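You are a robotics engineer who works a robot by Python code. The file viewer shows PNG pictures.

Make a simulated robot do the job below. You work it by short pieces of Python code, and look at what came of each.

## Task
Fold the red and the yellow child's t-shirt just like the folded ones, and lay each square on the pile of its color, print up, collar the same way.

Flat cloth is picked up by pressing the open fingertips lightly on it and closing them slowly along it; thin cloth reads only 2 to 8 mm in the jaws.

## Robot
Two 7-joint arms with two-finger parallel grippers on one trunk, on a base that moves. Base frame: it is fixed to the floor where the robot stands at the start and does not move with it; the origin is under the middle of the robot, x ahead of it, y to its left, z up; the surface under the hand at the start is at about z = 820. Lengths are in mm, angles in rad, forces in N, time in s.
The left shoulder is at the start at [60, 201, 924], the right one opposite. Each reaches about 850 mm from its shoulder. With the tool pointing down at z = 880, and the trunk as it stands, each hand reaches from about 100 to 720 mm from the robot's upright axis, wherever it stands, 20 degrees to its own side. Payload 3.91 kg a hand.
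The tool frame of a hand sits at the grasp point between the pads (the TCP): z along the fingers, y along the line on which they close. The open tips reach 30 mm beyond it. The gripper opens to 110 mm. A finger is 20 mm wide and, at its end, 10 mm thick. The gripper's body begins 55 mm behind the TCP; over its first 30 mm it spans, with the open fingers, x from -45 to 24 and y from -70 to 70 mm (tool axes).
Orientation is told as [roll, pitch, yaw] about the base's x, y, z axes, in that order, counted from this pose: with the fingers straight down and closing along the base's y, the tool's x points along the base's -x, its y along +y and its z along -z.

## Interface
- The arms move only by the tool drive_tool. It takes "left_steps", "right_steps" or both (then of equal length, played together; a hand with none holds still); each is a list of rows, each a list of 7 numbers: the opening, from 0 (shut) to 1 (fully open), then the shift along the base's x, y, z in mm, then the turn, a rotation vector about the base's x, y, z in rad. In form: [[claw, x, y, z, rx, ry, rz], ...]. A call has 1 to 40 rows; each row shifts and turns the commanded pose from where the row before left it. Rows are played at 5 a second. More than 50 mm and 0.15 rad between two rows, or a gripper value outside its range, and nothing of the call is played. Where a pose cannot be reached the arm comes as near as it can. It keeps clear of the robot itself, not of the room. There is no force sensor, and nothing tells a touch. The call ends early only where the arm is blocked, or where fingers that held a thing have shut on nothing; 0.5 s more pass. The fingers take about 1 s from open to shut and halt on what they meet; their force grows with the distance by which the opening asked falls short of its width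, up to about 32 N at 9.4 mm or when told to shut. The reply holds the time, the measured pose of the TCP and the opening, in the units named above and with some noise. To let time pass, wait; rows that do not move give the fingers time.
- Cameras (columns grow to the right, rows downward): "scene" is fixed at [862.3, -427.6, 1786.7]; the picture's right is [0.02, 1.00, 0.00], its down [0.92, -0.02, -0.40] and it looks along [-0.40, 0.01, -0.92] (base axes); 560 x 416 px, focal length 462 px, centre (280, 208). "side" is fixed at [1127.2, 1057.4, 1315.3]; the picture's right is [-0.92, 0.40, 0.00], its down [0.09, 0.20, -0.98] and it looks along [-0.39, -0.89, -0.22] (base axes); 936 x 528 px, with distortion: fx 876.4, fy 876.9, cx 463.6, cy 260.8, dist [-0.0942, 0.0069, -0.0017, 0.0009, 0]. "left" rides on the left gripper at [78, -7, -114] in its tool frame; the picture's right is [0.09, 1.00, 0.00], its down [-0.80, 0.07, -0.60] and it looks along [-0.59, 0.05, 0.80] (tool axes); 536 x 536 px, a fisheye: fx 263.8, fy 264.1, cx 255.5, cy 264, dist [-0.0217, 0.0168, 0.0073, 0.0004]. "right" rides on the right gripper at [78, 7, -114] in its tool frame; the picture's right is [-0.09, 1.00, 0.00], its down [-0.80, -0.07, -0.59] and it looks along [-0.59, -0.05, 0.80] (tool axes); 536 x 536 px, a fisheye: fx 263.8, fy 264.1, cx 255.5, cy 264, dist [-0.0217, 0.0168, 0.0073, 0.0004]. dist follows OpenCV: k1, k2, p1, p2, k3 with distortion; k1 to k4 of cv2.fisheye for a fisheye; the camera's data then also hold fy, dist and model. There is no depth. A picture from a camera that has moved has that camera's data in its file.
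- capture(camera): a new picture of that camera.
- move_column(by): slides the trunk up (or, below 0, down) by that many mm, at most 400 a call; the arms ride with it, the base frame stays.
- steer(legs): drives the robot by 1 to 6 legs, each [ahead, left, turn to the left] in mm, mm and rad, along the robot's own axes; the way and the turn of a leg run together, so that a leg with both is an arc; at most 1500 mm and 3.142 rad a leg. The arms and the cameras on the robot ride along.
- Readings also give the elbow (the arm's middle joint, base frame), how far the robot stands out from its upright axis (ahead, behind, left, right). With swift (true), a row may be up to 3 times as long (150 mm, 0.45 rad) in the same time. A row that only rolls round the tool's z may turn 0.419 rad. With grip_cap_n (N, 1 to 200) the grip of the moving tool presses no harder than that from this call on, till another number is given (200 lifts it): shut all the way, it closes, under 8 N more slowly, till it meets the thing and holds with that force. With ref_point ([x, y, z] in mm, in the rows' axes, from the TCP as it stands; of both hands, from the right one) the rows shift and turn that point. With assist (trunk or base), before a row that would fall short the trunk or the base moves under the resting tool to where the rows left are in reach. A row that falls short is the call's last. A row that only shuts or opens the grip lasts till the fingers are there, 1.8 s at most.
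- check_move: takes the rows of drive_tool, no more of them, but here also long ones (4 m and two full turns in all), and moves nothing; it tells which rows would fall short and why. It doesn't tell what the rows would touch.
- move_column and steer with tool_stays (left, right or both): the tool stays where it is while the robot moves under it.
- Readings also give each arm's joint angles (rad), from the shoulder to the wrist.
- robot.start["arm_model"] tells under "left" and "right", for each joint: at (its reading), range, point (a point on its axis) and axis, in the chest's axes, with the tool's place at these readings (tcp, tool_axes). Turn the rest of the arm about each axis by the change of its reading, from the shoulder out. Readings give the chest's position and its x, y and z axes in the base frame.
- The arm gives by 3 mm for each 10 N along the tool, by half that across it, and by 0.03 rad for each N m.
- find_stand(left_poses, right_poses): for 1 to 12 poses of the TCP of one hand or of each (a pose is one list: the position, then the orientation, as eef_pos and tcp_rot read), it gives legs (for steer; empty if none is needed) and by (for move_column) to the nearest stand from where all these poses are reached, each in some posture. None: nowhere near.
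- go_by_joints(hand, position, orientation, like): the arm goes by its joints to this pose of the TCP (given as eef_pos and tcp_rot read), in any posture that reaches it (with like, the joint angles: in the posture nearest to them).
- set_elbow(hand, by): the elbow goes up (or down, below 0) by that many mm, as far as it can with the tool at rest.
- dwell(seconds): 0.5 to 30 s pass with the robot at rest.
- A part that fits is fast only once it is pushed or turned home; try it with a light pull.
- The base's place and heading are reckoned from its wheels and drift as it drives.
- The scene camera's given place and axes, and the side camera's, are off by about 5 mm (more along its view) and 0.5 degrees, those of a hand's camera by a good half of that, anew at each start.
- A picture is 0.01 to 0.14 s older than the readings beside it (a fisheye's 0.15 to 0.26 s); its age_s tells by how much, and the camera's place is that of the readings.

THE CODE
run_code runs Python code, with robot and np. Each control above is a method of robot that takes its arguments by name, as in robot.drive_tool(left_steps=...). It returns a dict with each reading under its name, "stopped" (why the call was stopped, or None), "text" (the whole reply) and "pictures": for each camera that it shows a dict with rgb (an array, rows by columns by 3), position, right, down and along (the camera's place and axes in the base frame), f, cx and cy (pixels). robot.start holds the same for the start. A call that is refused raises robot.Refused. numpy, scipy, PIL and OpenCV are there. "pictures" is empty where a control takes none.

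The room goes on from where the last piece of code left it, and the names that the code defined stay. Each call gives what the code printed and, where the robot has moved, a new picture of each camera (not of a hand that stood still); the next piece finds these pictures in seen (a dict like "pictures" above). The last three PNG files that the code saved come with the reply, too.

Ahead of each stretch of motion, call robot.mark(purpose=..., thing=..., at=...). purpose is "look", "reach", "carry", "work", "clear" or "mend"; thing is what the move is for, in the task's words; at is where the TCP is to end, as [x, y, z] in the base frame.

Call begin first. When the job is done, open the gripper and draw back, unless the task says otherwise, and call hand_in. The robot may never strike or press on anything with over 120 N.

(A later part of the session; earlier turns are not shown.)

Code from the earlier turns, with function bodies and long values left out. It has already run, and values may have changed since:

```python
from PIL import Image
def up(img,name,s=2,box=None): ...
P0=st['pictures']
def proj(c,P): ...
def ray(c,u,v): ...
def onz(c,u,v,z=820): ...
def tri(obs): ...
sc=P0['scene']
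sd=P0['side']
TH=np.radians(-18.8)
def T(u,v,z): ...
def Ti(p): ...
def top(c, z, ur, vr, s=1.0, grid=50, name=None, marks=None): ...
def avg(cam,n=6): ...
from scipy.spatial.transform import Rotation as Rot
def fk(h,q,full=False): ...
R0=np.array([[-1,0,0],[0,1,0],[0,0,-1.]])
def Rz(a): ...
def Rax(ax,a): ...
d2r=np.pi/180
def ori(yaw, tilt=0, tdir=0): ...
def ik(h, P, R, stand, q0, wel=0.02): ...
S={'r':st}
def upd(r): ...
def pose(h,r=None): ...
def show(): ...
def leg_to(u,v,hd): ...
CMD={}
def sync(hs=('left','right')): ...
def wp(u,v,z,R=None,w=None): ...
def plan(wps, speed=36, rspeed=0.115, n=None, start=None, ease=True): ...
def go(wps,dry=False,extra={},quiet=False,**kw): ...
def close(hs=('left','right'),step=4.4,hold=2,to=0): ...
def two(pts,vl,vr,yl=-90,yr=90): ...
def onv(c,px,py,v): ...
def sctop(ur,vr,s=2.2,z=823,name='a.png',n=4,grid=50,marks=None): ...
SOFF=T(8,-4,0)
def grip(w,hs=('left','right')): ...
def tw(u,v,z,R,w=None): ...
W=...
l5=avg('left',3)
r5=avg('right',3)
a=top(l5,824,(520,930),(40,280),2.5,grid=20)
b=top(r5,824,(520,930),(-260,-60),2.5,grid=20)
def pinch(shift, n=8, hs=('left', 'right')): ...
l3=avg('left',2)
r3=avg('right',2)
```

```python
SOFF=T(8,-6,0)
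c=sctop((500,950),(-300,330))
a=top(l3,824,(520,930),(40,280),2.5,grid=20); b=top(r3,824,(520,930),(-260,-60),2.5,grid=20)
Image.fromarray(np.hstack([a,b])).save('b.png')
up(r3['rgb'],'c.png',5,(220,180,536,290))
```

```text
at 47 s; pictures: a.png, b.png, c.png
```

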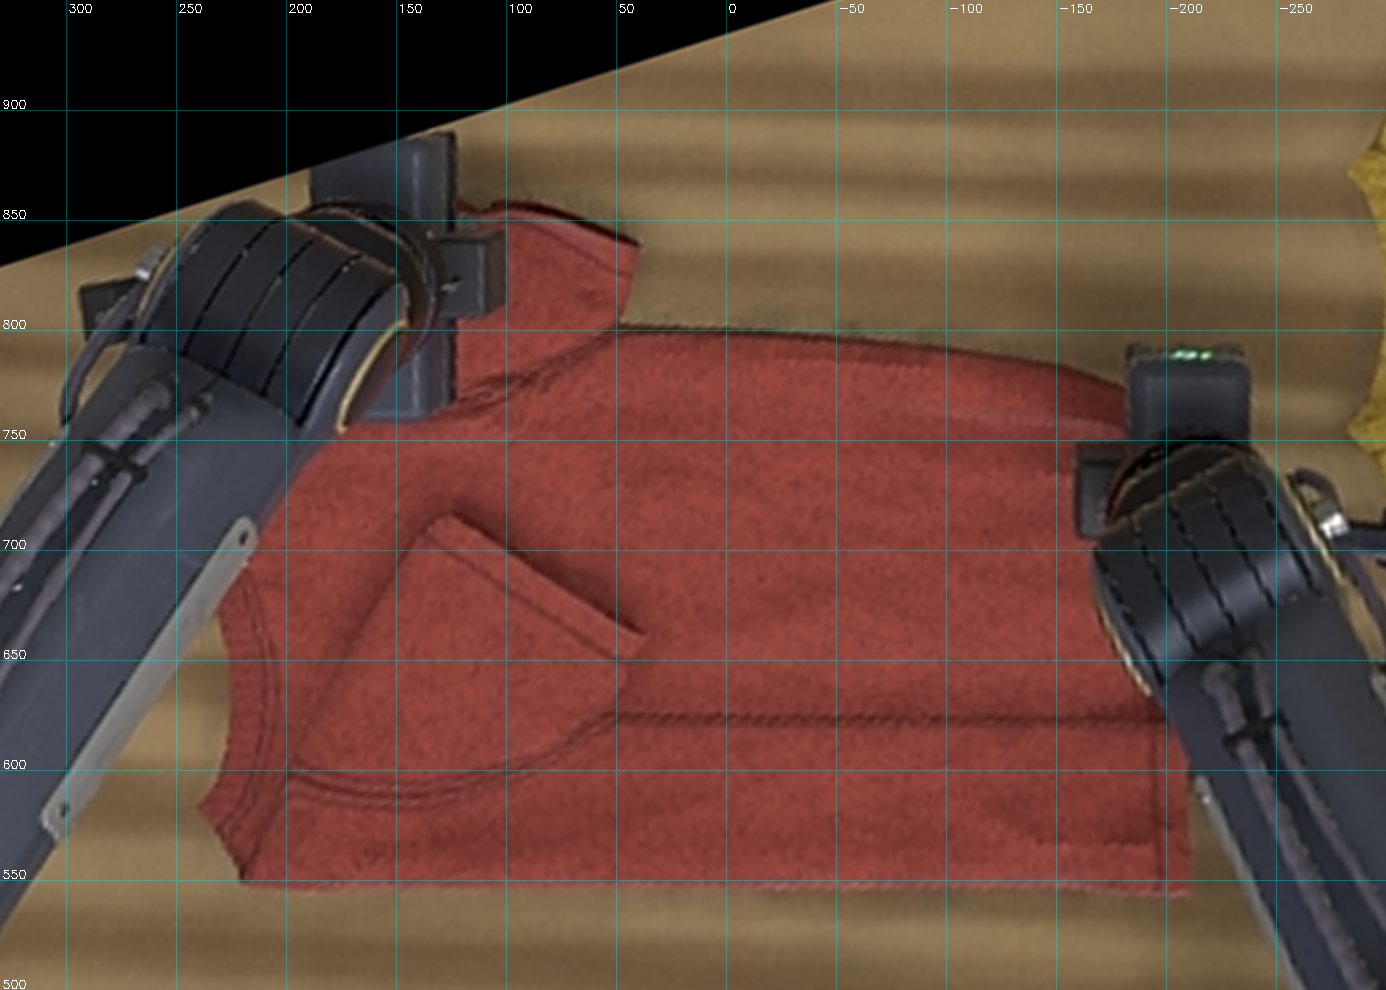

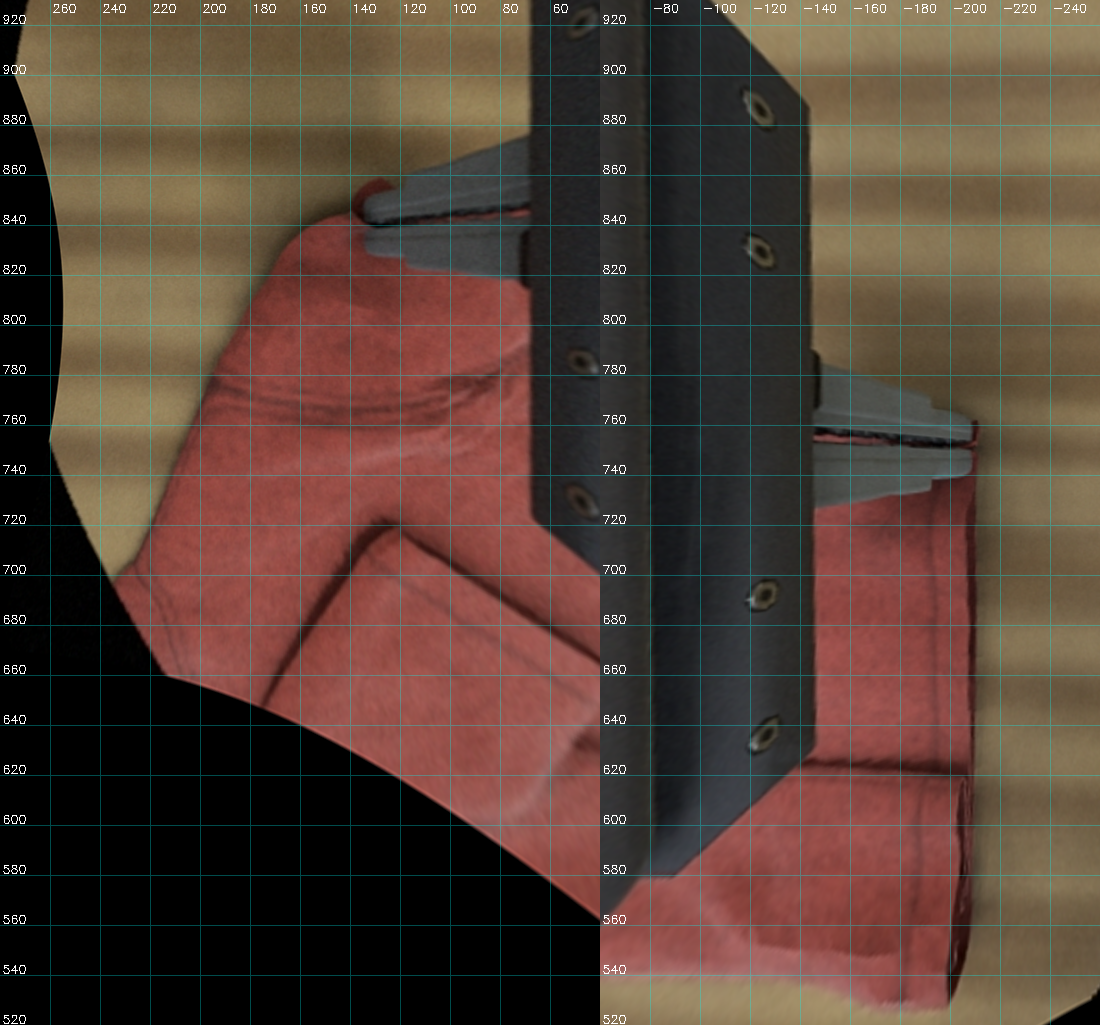

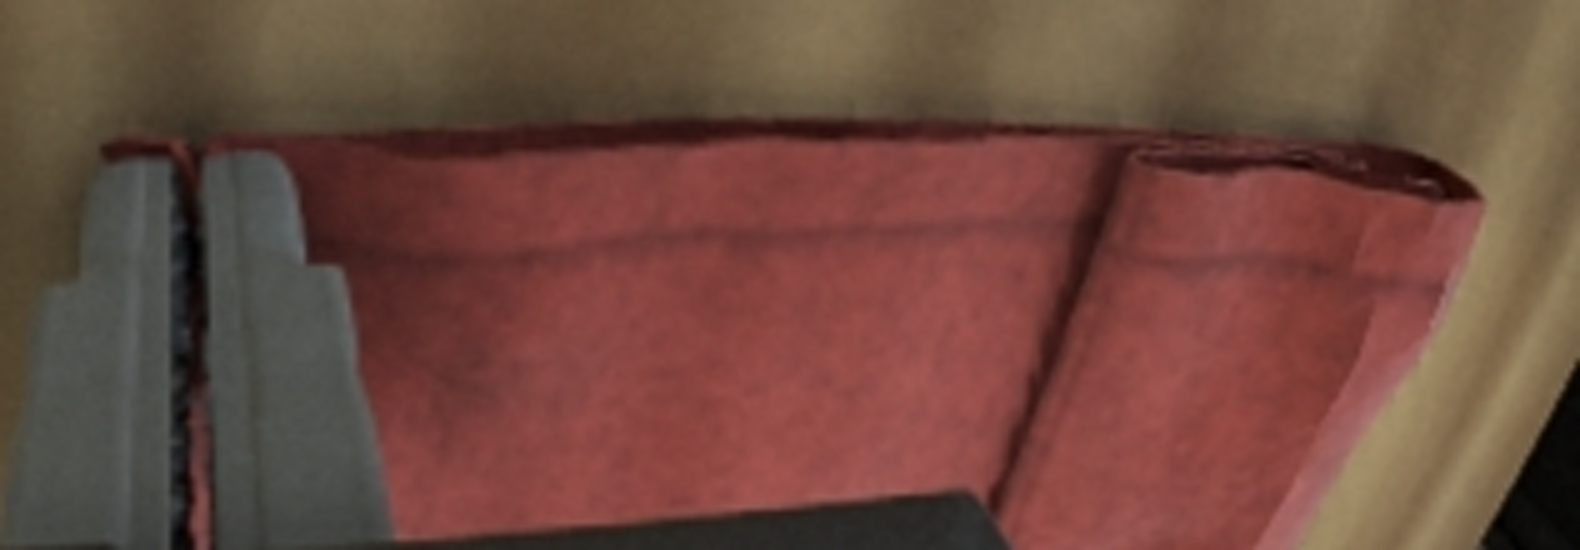

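```python
W={'left':[tw(815,123,868,ori(-90,6)),tw(738,123,912,ori(-90,18)),tw(658,123,890,ori(-90,28)),tw(607,123,844,ori(-90,32))],
   'right':[tw(746,-198,841,ori(90,10)),tw(723,-198,857,ori(90,25)),tw(697,-198,853,ori(90,38)),tw(679,-198,838,ori(90,45))]}
go(W,dry=True,speed=22)
robot.mark(purpose='work',thing='red t-shirt second side',at=list(map(float,W['left'][-1][0])))
r=go(W,speed=22)
c=sctop((500,950),(-300,330))
```

```text
16 rows: every row is in reach
left err uvz [-1.1  1.9 -0.1] rot 0.005 w 1.9
right err uvz [-1.6  1.6  0.3] rot 0.005 w 1.9
left uvz [590.  124.9 869.3] zdir [ 0.53  0.   -0.85] ydir [0.85 0.   0.53] w 1.9 q [-0.71  0.97 -0.39  2.46  0.39 -0.64 -1.49]
right uvz [ 656.2 -196.4  859.5] zdir [ 0.71 -0.   -0.71] ydir [-0.71 -0.01 -0.71] w 1.9 q [-0.74  1.42 -0.99  2.39 -0.26 -1.1  -0.75]
base [234.   13.6] 0.4 chest z 1113.3 t 52.0
at 52 s; pictures: scene, right, left, side, a.png
```

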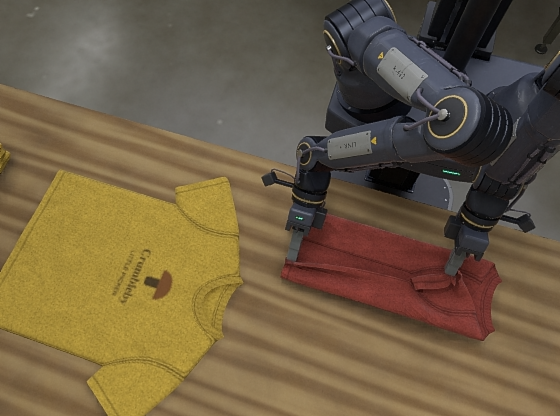

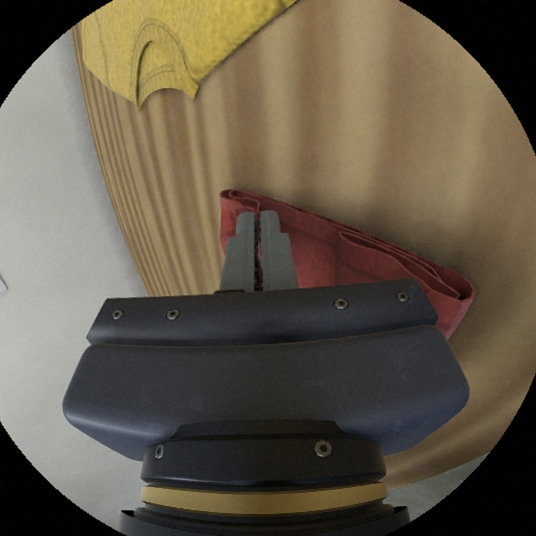

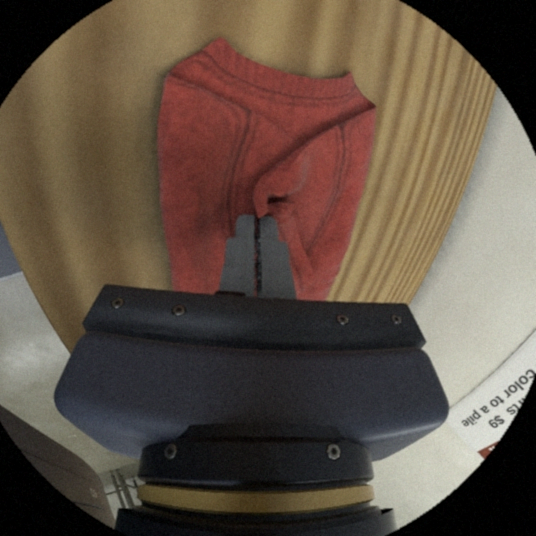

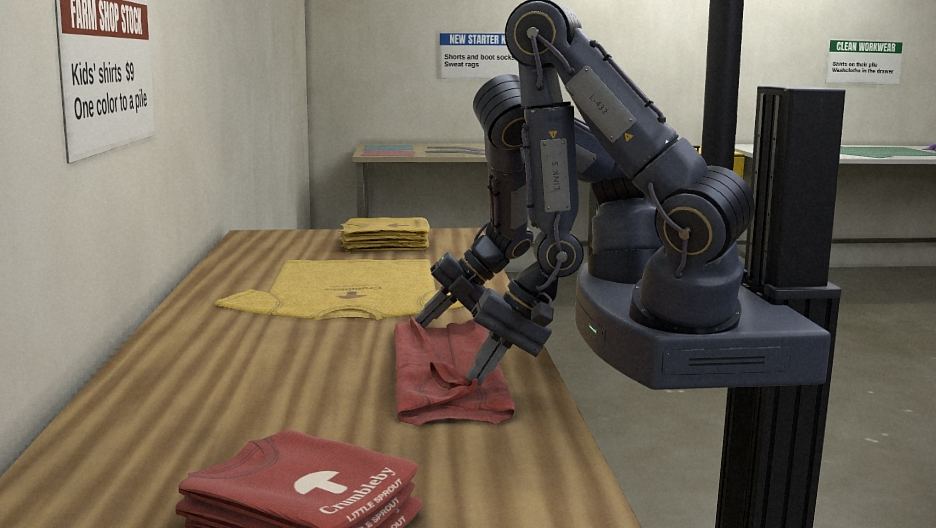

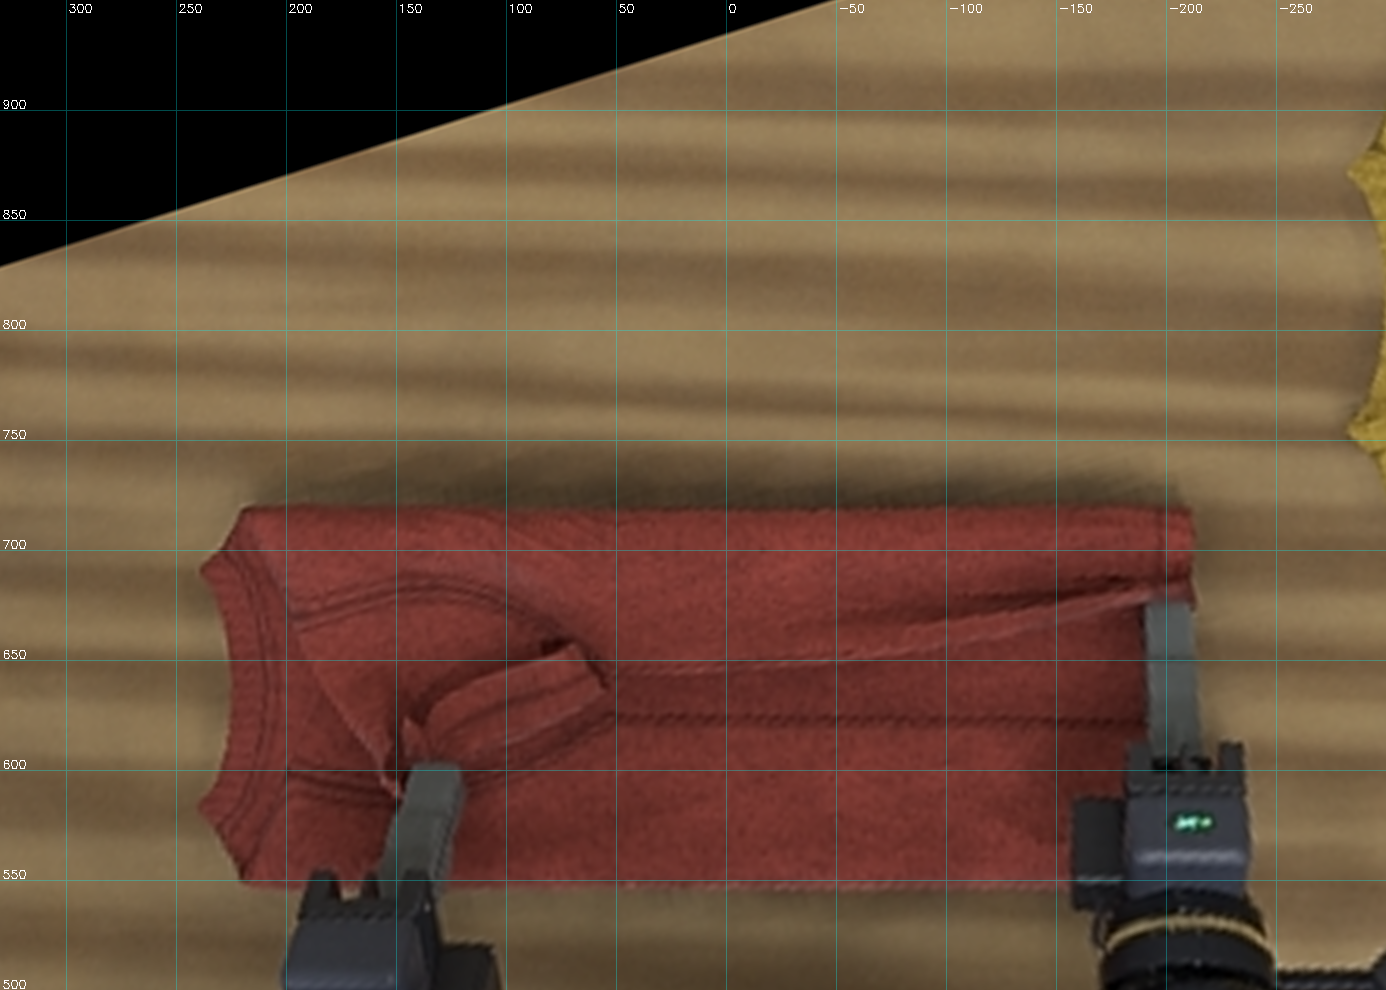

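```python
W={'left':[tw(590,123,862,ori(-90,28),24),tw(580,130,900,ori(-90,20),30),tw(590,140,945,ori(-90,8),36)],
   'right':[tw(655,-198,855,ori(90,43),24),tw(625,-198,895,ori(90,28),30),tw(600,-198,945,ori(80,8),36)]}
go(W,dry=True,speed=25)
robot.mark(purpose='clear',thing='red t-shirt',at=list(map(float,W['left'][-1][0])))
grip(22)
r=go(W,speed=25)
c=sctop((500,950),(-300,330))
```

```text
9 rows: every row is in reach
left err uvz [-1.2  2.1 -0.6] rot 0.005 w 35.8
right err uvz [-0.8  1.3 -0. ] rot 0.004 w 35.5
left uvz [584.6 142.1 974.1] zdir [ 0.14 -0.   -0.99] ydir [ 0.99 -0.    0.14] w 35.8 q [-1.19  0.67 -1.04  2.26  0.42  0.49 -1.7 ]
right uvz [ 595.  -196.7  974.7] zdir [ 0.14 -0.   -0.99] ydir [-0.97  0.17 -0.13] w 35.5 q [-0.14  0.3  -0.1   2.26 -0.65  0.56 -0.82]
base [234.   13.6] 0.2 chest z 1113.7 t 55.7
at 56 s; pictures: scene, right, left, side, a.png
```

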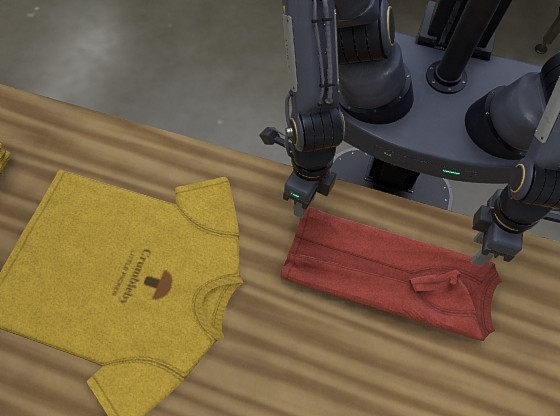

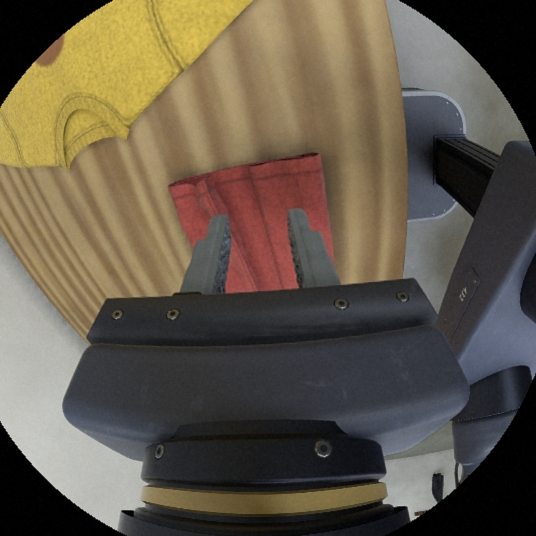

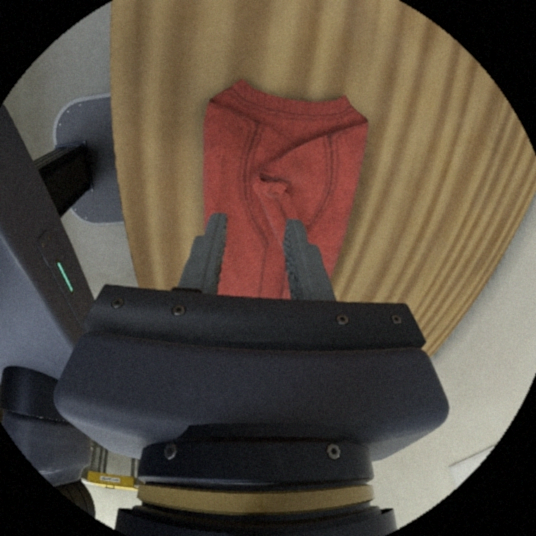

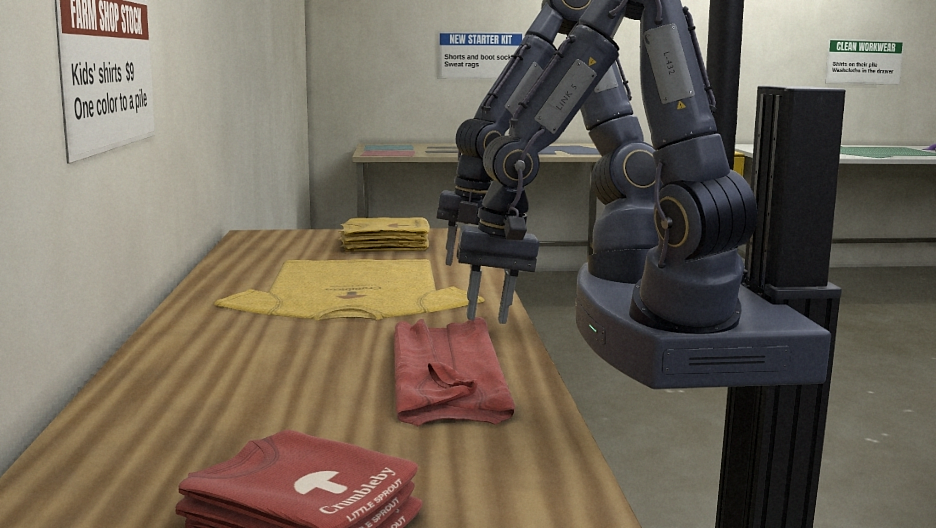

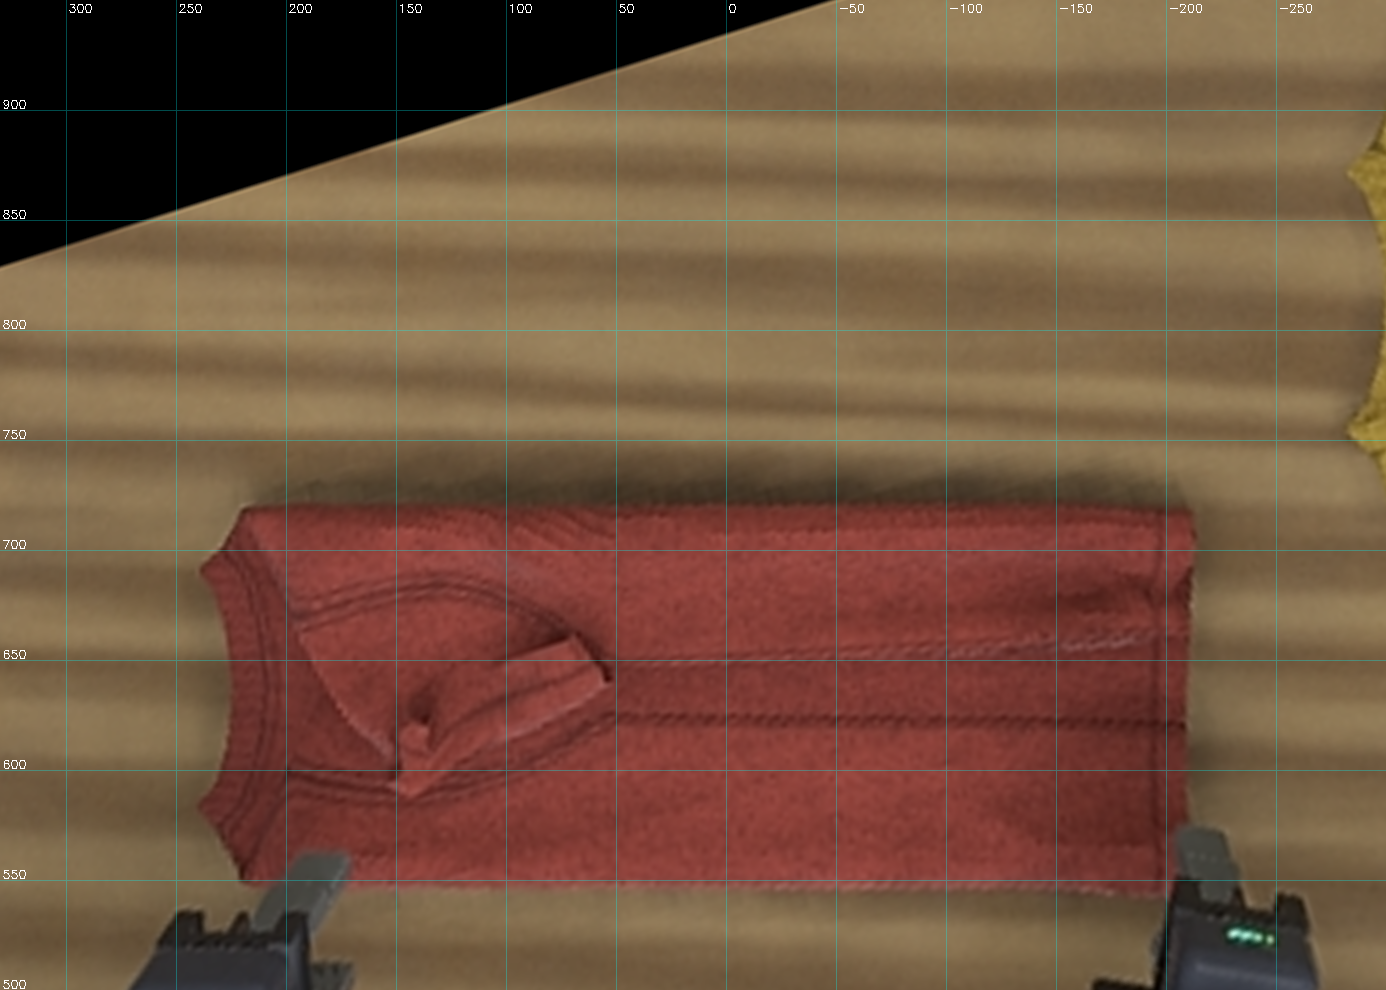

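```python
s6=avg('side',4); l6=avg('left',4)
up(s6['rgb'],'a.png',8,(380,310,530,435))
up(l6['rgb'],'b.png',5,(190,70,390,300))
up(c['rgb'],'c.png',9,(385,245,510,350))
print('cuff corner',[Ti(x) if i==0 else x for i,x in enumerate(tri([(c,410,284),(sd,428,363)]))])
print('left leg foot',Ti(onz(P0['left'],346,175,0)),Ti(onz(P0['right'],412,181,0)),'right leg foot',Ti(onz(P0['right'],81,107,0)))
for px in ((222,60),(330,68),(207,30),(342,30)): print('base',onz(P0['left'],*px,150),onz(P0['left'],*px,250))
print(tri([(P0['left'],275,71),(P0['right'],365,97)]))
```

```text
cuff corner [array([667.87,  50.29, 854.11]), [7.864012763999945, 7.864012763999837]]
left leg foot [504.52 631.59   0.  ] [491.96 638.29   0.  ] right leg foot [  496.33 -1197.47     0.  ]
base [ 222.27 -178.5   150.  ] [ 235.72 -165.65  250.  ]
base [203.5 230.3 150. ] [218.71 204.92 250.  ]
base [  97.67 -244.17  150.  ] [ 122.77 -225.18  250.  ]
base [ 32.62 257.51 150.  ] [ 63.81 229.59 250.  ]
(array([247.57,  21.83, 238.83]), [14.890473042896256, 14.89047304289629])
at 56 s; pictures: a.png, b.png, c.png
```

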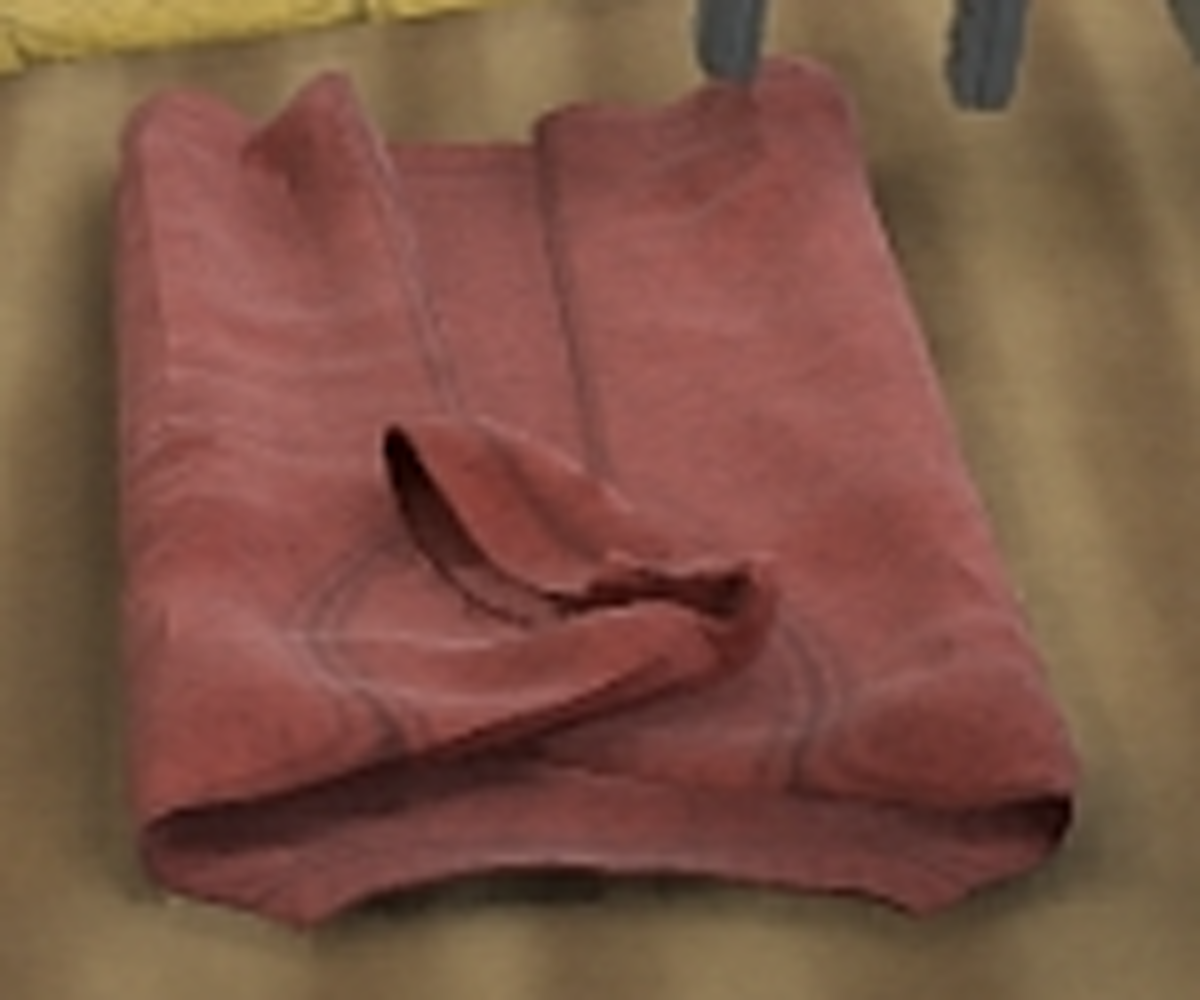

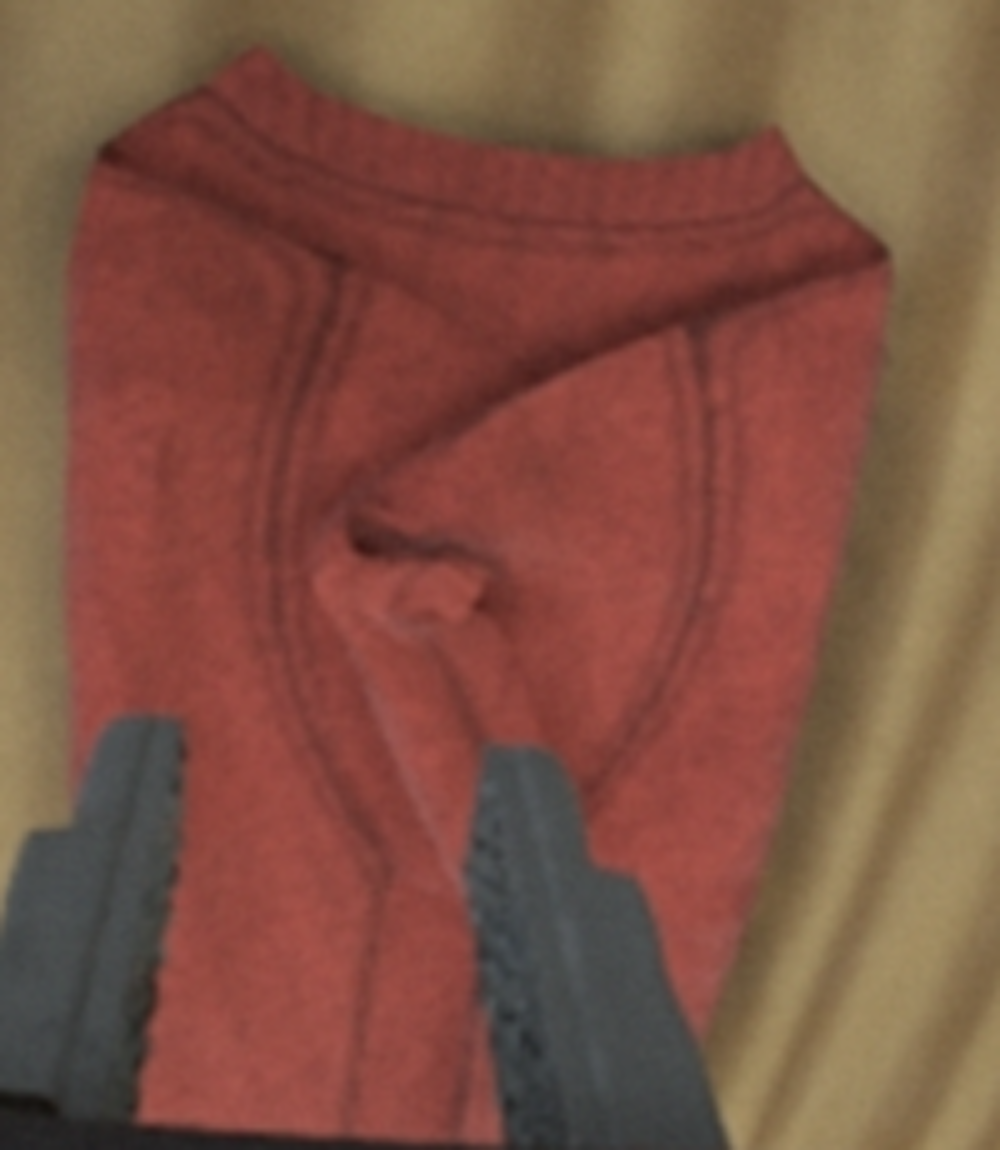

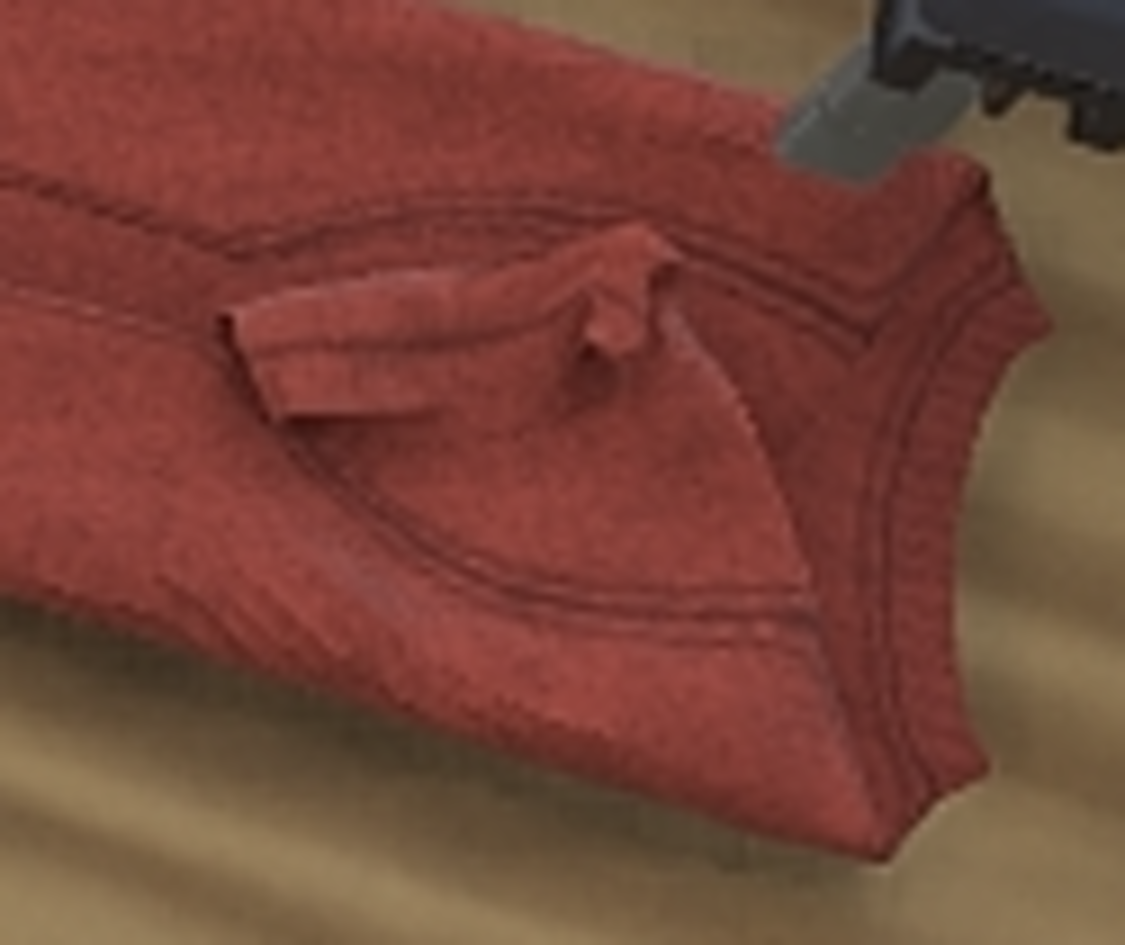

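```python
def tr(*obs):
    p,e=tri(list(obs)); return Ti(p).round(1),round(e[0],1)
print('seam top',tr((l6,326,134.4),(s6,429.4,403.1)),tr((l6,326,134.4),(c,385+812/9,245+610/9)))
print('collar tip far',tr((l6,190+775/5,70+128/5),(s6,380+305/8,310+925/8)))
print('cuff tip',tr((l6,190+485/5,70+580/5),(s6,380+610/8,310+555/8)),tr((l6,190+485/5,70+580/5),(c,385+620/9,245+350/9)))
print('cuff corner',tr((c,385+275/9,245+418/9),(s6,380+390/8,310+428/8)))
def emu(stand,wps):
    # poses as they would lie to the robot at another stand, for check_move
    b=S['r']['robot x, y, heading']; Rr=Rz(b[2]-(TH+stand[2]*d2r)); o=T(stand[0],stand[1],0); n=np.array([b[0],b[1],0])
    return {h:[(Rr@(p-o)+n,Rr@R,w) for p,R,w in l] for h,l in wps.items()}
def chk(wps):
    rows={}
    for h,l in wps.items():
        p,R,w=CMD[h]; rr=[]
        for p2,R2,w2 in l:
            w=w if w2 is None else w2
            rr.append([w/110,*map(float,p2-p),*map(float,Rot.from_matrix(R2@R.T).as_rotvec())]); p,R=p2,R2
        rows[h+'_steps']=rr
    return robot.check_move(**rows)['text']
def o2(yaw,tv,lean):
    # closing along v; fingers tilted tv deg toward +v, then leaned `lean` deg toward +u about the closing axis
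    return Rz(TH)@Rax([1,0,0],tv*d2r)@Rax([0,-1,0],lean*d2r)@Rz(yaw*d2r)@R0
seq=[(-192,880,0),(-192,823,0),(-120,900,-10),(0,940,-20),(100,905,-30),(172,850,-35),(150,920,-10),(10,900,20),(15,825,35),(60,1060,0)]
HW={'left':[tw(698,v,z,o2(-180,t,-8),20) for v,z,t in seq],'right':[tw(567,v,z,o2(0,t,8),20) for v,z,t in seq]}
for stand in [(235,14,0),(235,100,-20),(240,150,-30),(250,220,-40),(230,260,-40),(260,280,-50)]:
    print(stand,chk(emu(stand,HW)))
```

```text
seam top (array([674.5, 189.7, 837.5]), 5.4) (array([670.8, 191.8, 834.3]), 1.3)
collar tip far (array([693.4, 234.4, 823.1]), 4.1)
cuff tip (array([634.3, 137.4, 854.2]), 2.8) (array([631.6, 137. , 852. ]), 0.7)
cuff corner (array([673.4,  63.7, 855.9]), 1.4)
(235, 14, 0) every row is in reach
(235, 100, -20) right hand would fall short: row 6 (row 6: the arm would meet the robot's body; short by 20.0 mm and 0.017 rad; the last pose is in reach with the trunk moved by -200.0 mm; with assist the robot looks for a place from which the rows are in reach)
(240, 150, -30) right hand would fall short: row 6 (row 6: the arm would meet the robot's body; short by 17.0 mm and 0.017 rad; the last pose is in reach with the trunk moved by -250.0 mm; with assist the robot looks for a place from which the rows are in reach)
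(250, 220, -40) right hand would fall short: row 6 (row 6: the arm would meet the other arm; short by 54.0 mm and 0.035 rad; the last pose is in reach with the trunk moved by -200.0 mm; with assist the robot looks for a place from which the rows are in reach)
(230, 260, -40) left hand would fall short: row 2 (row 2: joint 4 at its end (1 is at the shoulder); short by 10.0 mm and 0.0 rad; another posture of the arm reaches the last pose; with assist the robot looks for a place from which the rows are in reach)
right hand would fall short: row 6 (row 6: the arm would meet the robot's body; short by 15.0 mm and 0.017 rad; the last pose is in reach with the trunk moved by -100.0 mm; with assist the robot looks for a place from which the rows are in reach)
(260, 280, -50) left hand would fall short: row 6, 7 (row 6: the arm would meet the other arm; short by 20.0 mm and 0.017 rad; another posture of the arm reaches the last pose; with assist the robot looks for a place from which the rows are in reach)
right hand would fall short: row 6, 7 (row 6: the arm would meet the other arm; short by 39.0 mm and 0.035 rad; the last pose is in reach with the trunk moved by -200.0 mm; with assist the robot looks for a place from which the rows are in reach)
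at 56 s; pictures: scene, side
```

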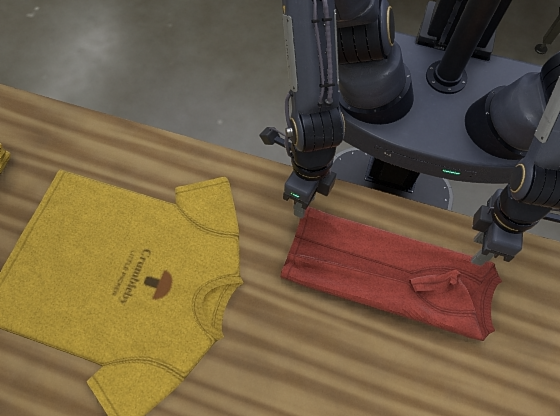

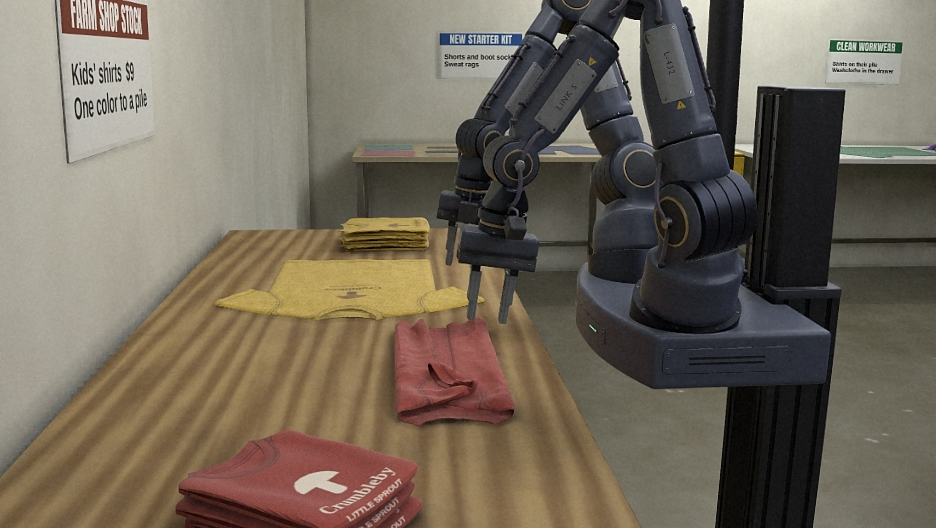

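```python
Rb=ori(-150,0)
W={'left':[tw(660,120,900,ori(-135),50),tw(677,113,850,Rb,50),tw(668,110,838,Rb,50),tw(630,99,837,ori(-150,6,15),50),tw(585,86,839,ori(-150,12,15),50),tw(572,80,858,ori(-150,12,15),50),tw(600,50,930,ori(-160,4,15),40)]}
go(W,dry=True,speed=18)
robot.mark(purpose='mend',thing='turned-up cuff of the red t-shirt',at=list(map(float,W['left'][4][0])))
r=go(W,speed=18)
c=sctop((500,800),(-300,330))
```

```text
24 rows: every row is in reach
left err uvz [-0.7  1.5  0.4] rot 0.001 w 39.7
left uvz [597.2  51.  960.3] zdir [ 0.07  0.02 -1.  ] ydir [ 0.34 -0.94  0.01] w 39.7 q [-1.08  0.76 -0.66  2.05  0.15  0.59 -2.41]
right uvz [ 594.7 -196.7  975.2] zdir [ 0.14 -0.   -0.99] ydir [-0.97  0.17 -0.14] w 35.5 q [-0.14  0.29 -0.1   2.26 -0.65  0.56 -0.82]
base [234.   13.6] 0.4 chest z 1113.4 t 61.0
at 61 s; pictures: scene, left, side, a.png
```

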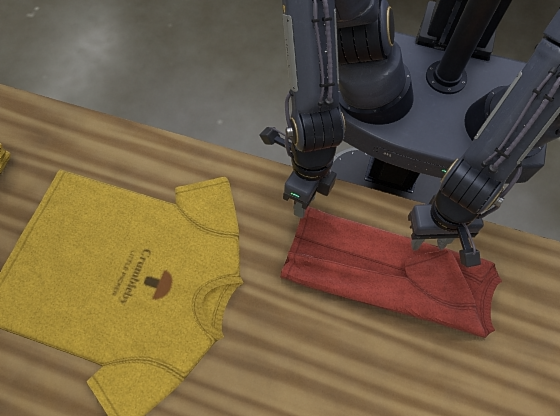

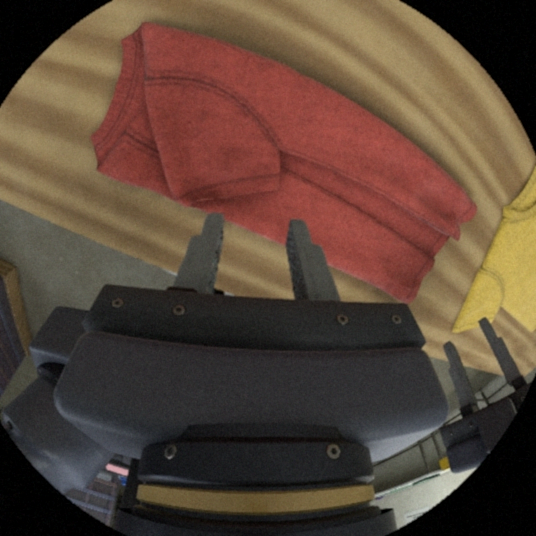

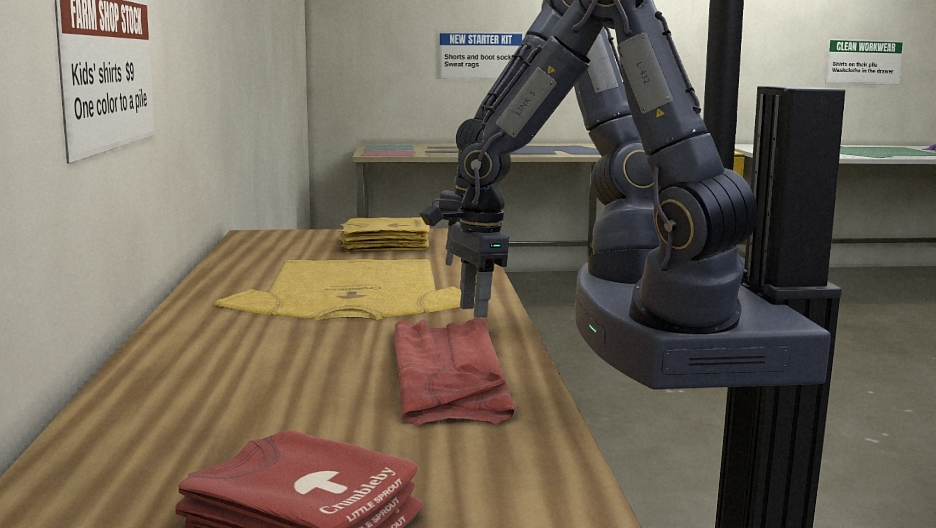

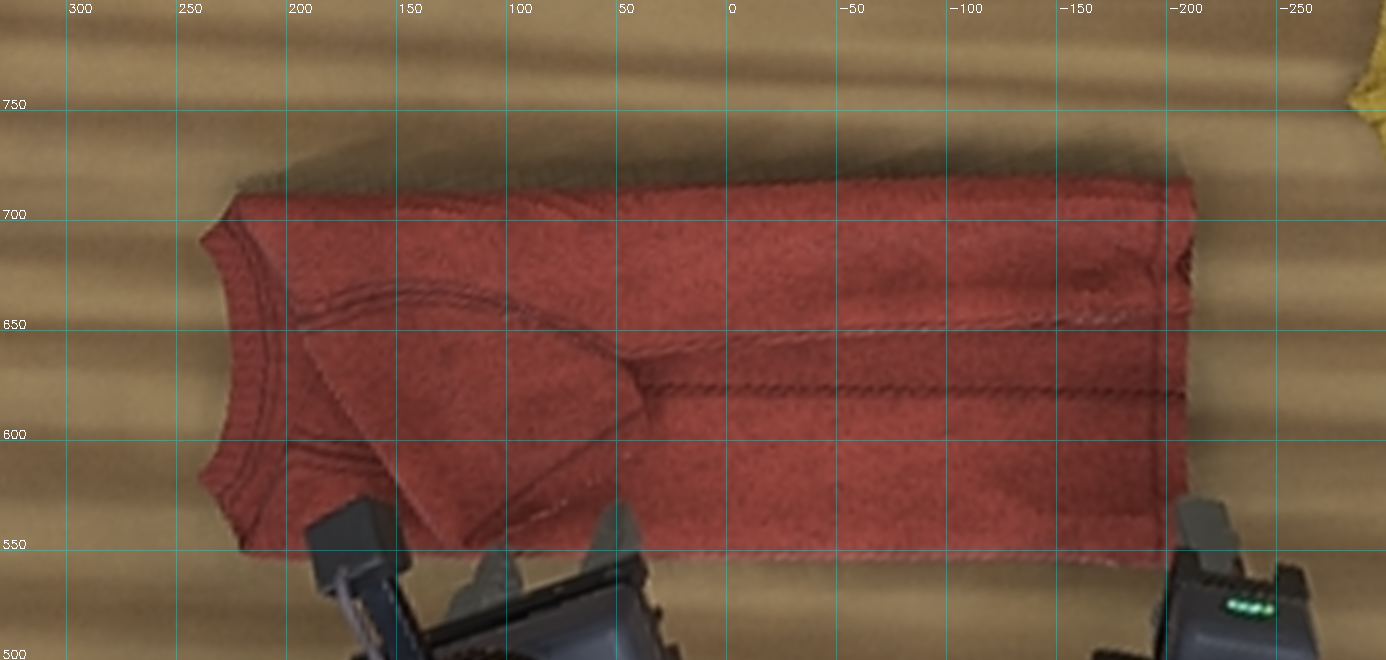

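```python
l7=avg('left',4); r7=avg('right',3); s7=avg('side',3)
top(l7,835,(500,760),(-260,280),2.6,grid=20,name='a.png')
top(r7,826,(500,760),(-260,-100),3.5,grid=20,name='b.png')
up(s7['rgb'],'c.png',7,(380,310,530,435))
```

```text
at 61 s; pictures: a.png, b.png, c.png
```

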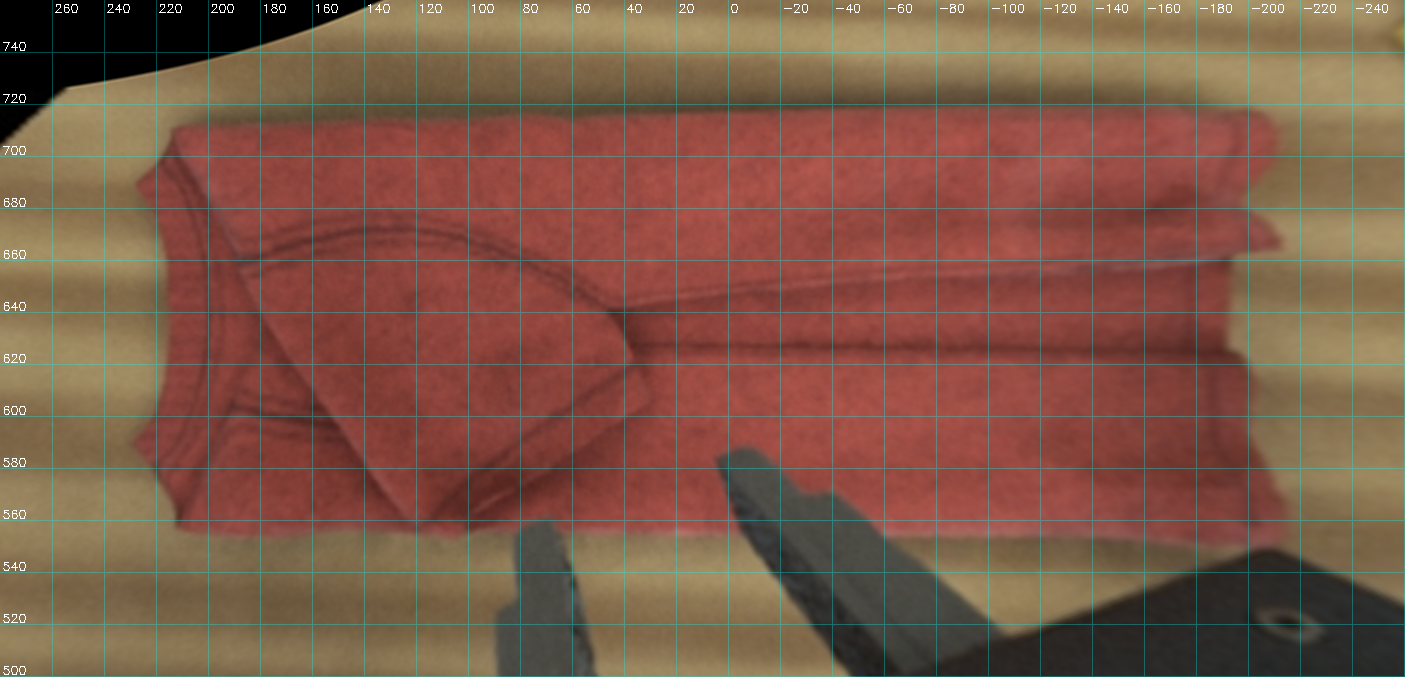

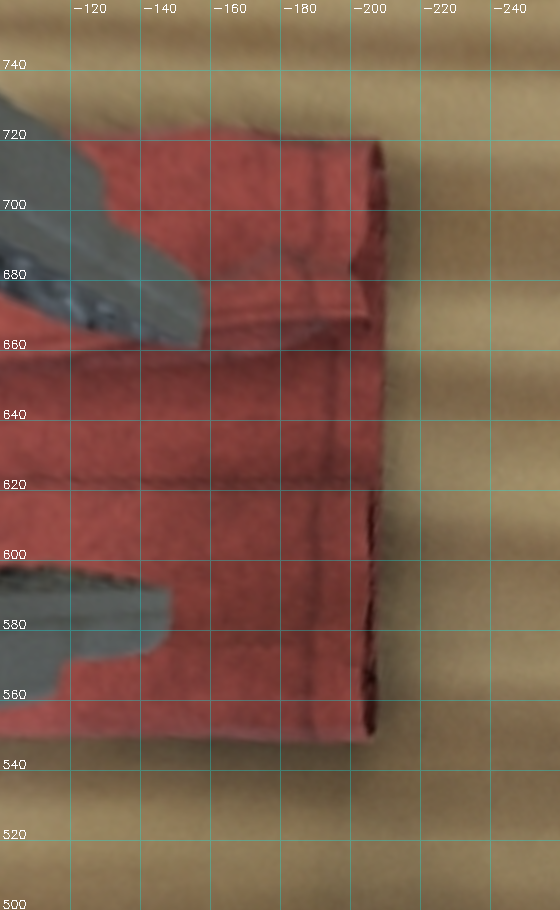

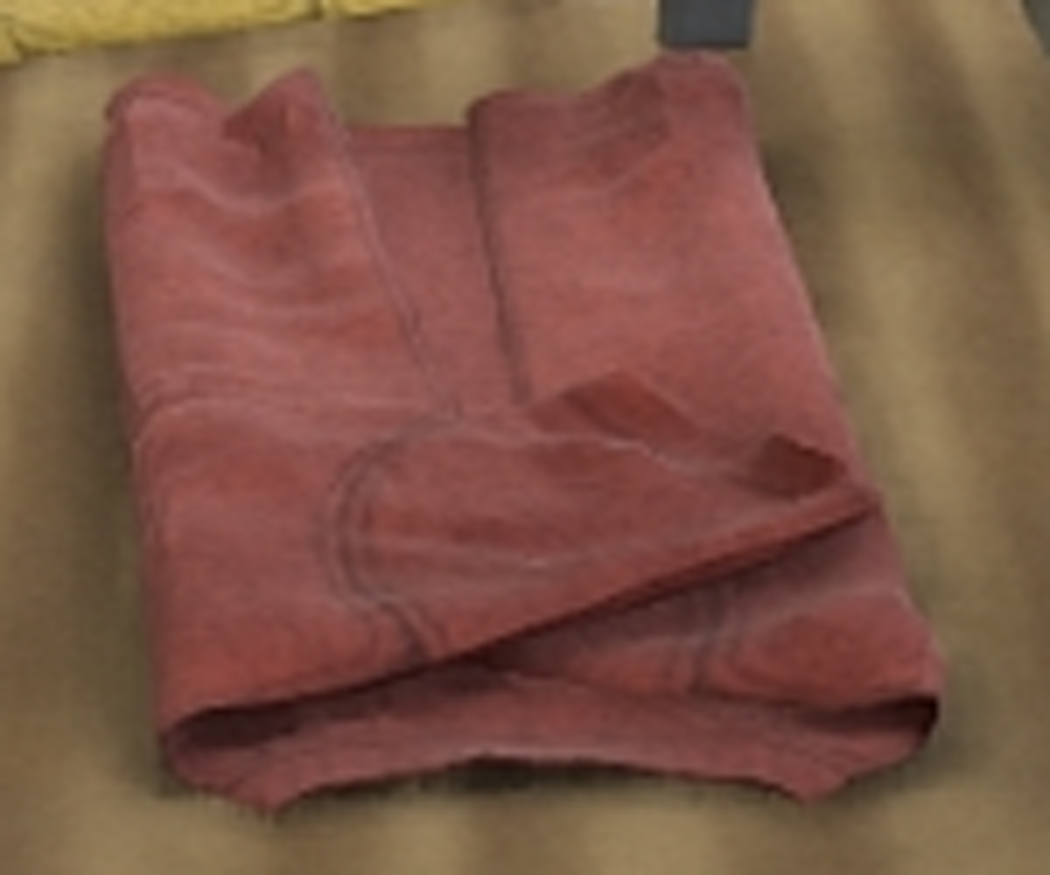

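```python
def RL(t=0): return o2(-180,t,-6)
def RR(t=0): return o2(0,t,6)
W={'left':[tw(680,-90,925,ori(-175,3,180),32),tw(698,-190,862,RL(),28)],'right':[tw(573,-196,915,ori(25,6,0),30),tw(573,-192,862,RR(),28)]}
go(W,dry=True)
arc=[(-150,885,-5),(-80,950,-12),(10,972,-20),(100,942,-28),(160,885,-35),(183,848,-40)]
W2={'left':W['left']+[tw(698,-180,822,RL())]+[tw(696,v,z,RL(t)) for v,z,t in arc],'right':W['right']+[tw(573,-180,822,RR())]+[tw(571,v,z,RR(t)) for v,z,t in arc]}
go(W2,dry=True,speed=40,rspeed=0.135)
```

```text
15 rows: every row is in reach
26 rows: every row is in reach
at 61 s; pictures: scene, side
```

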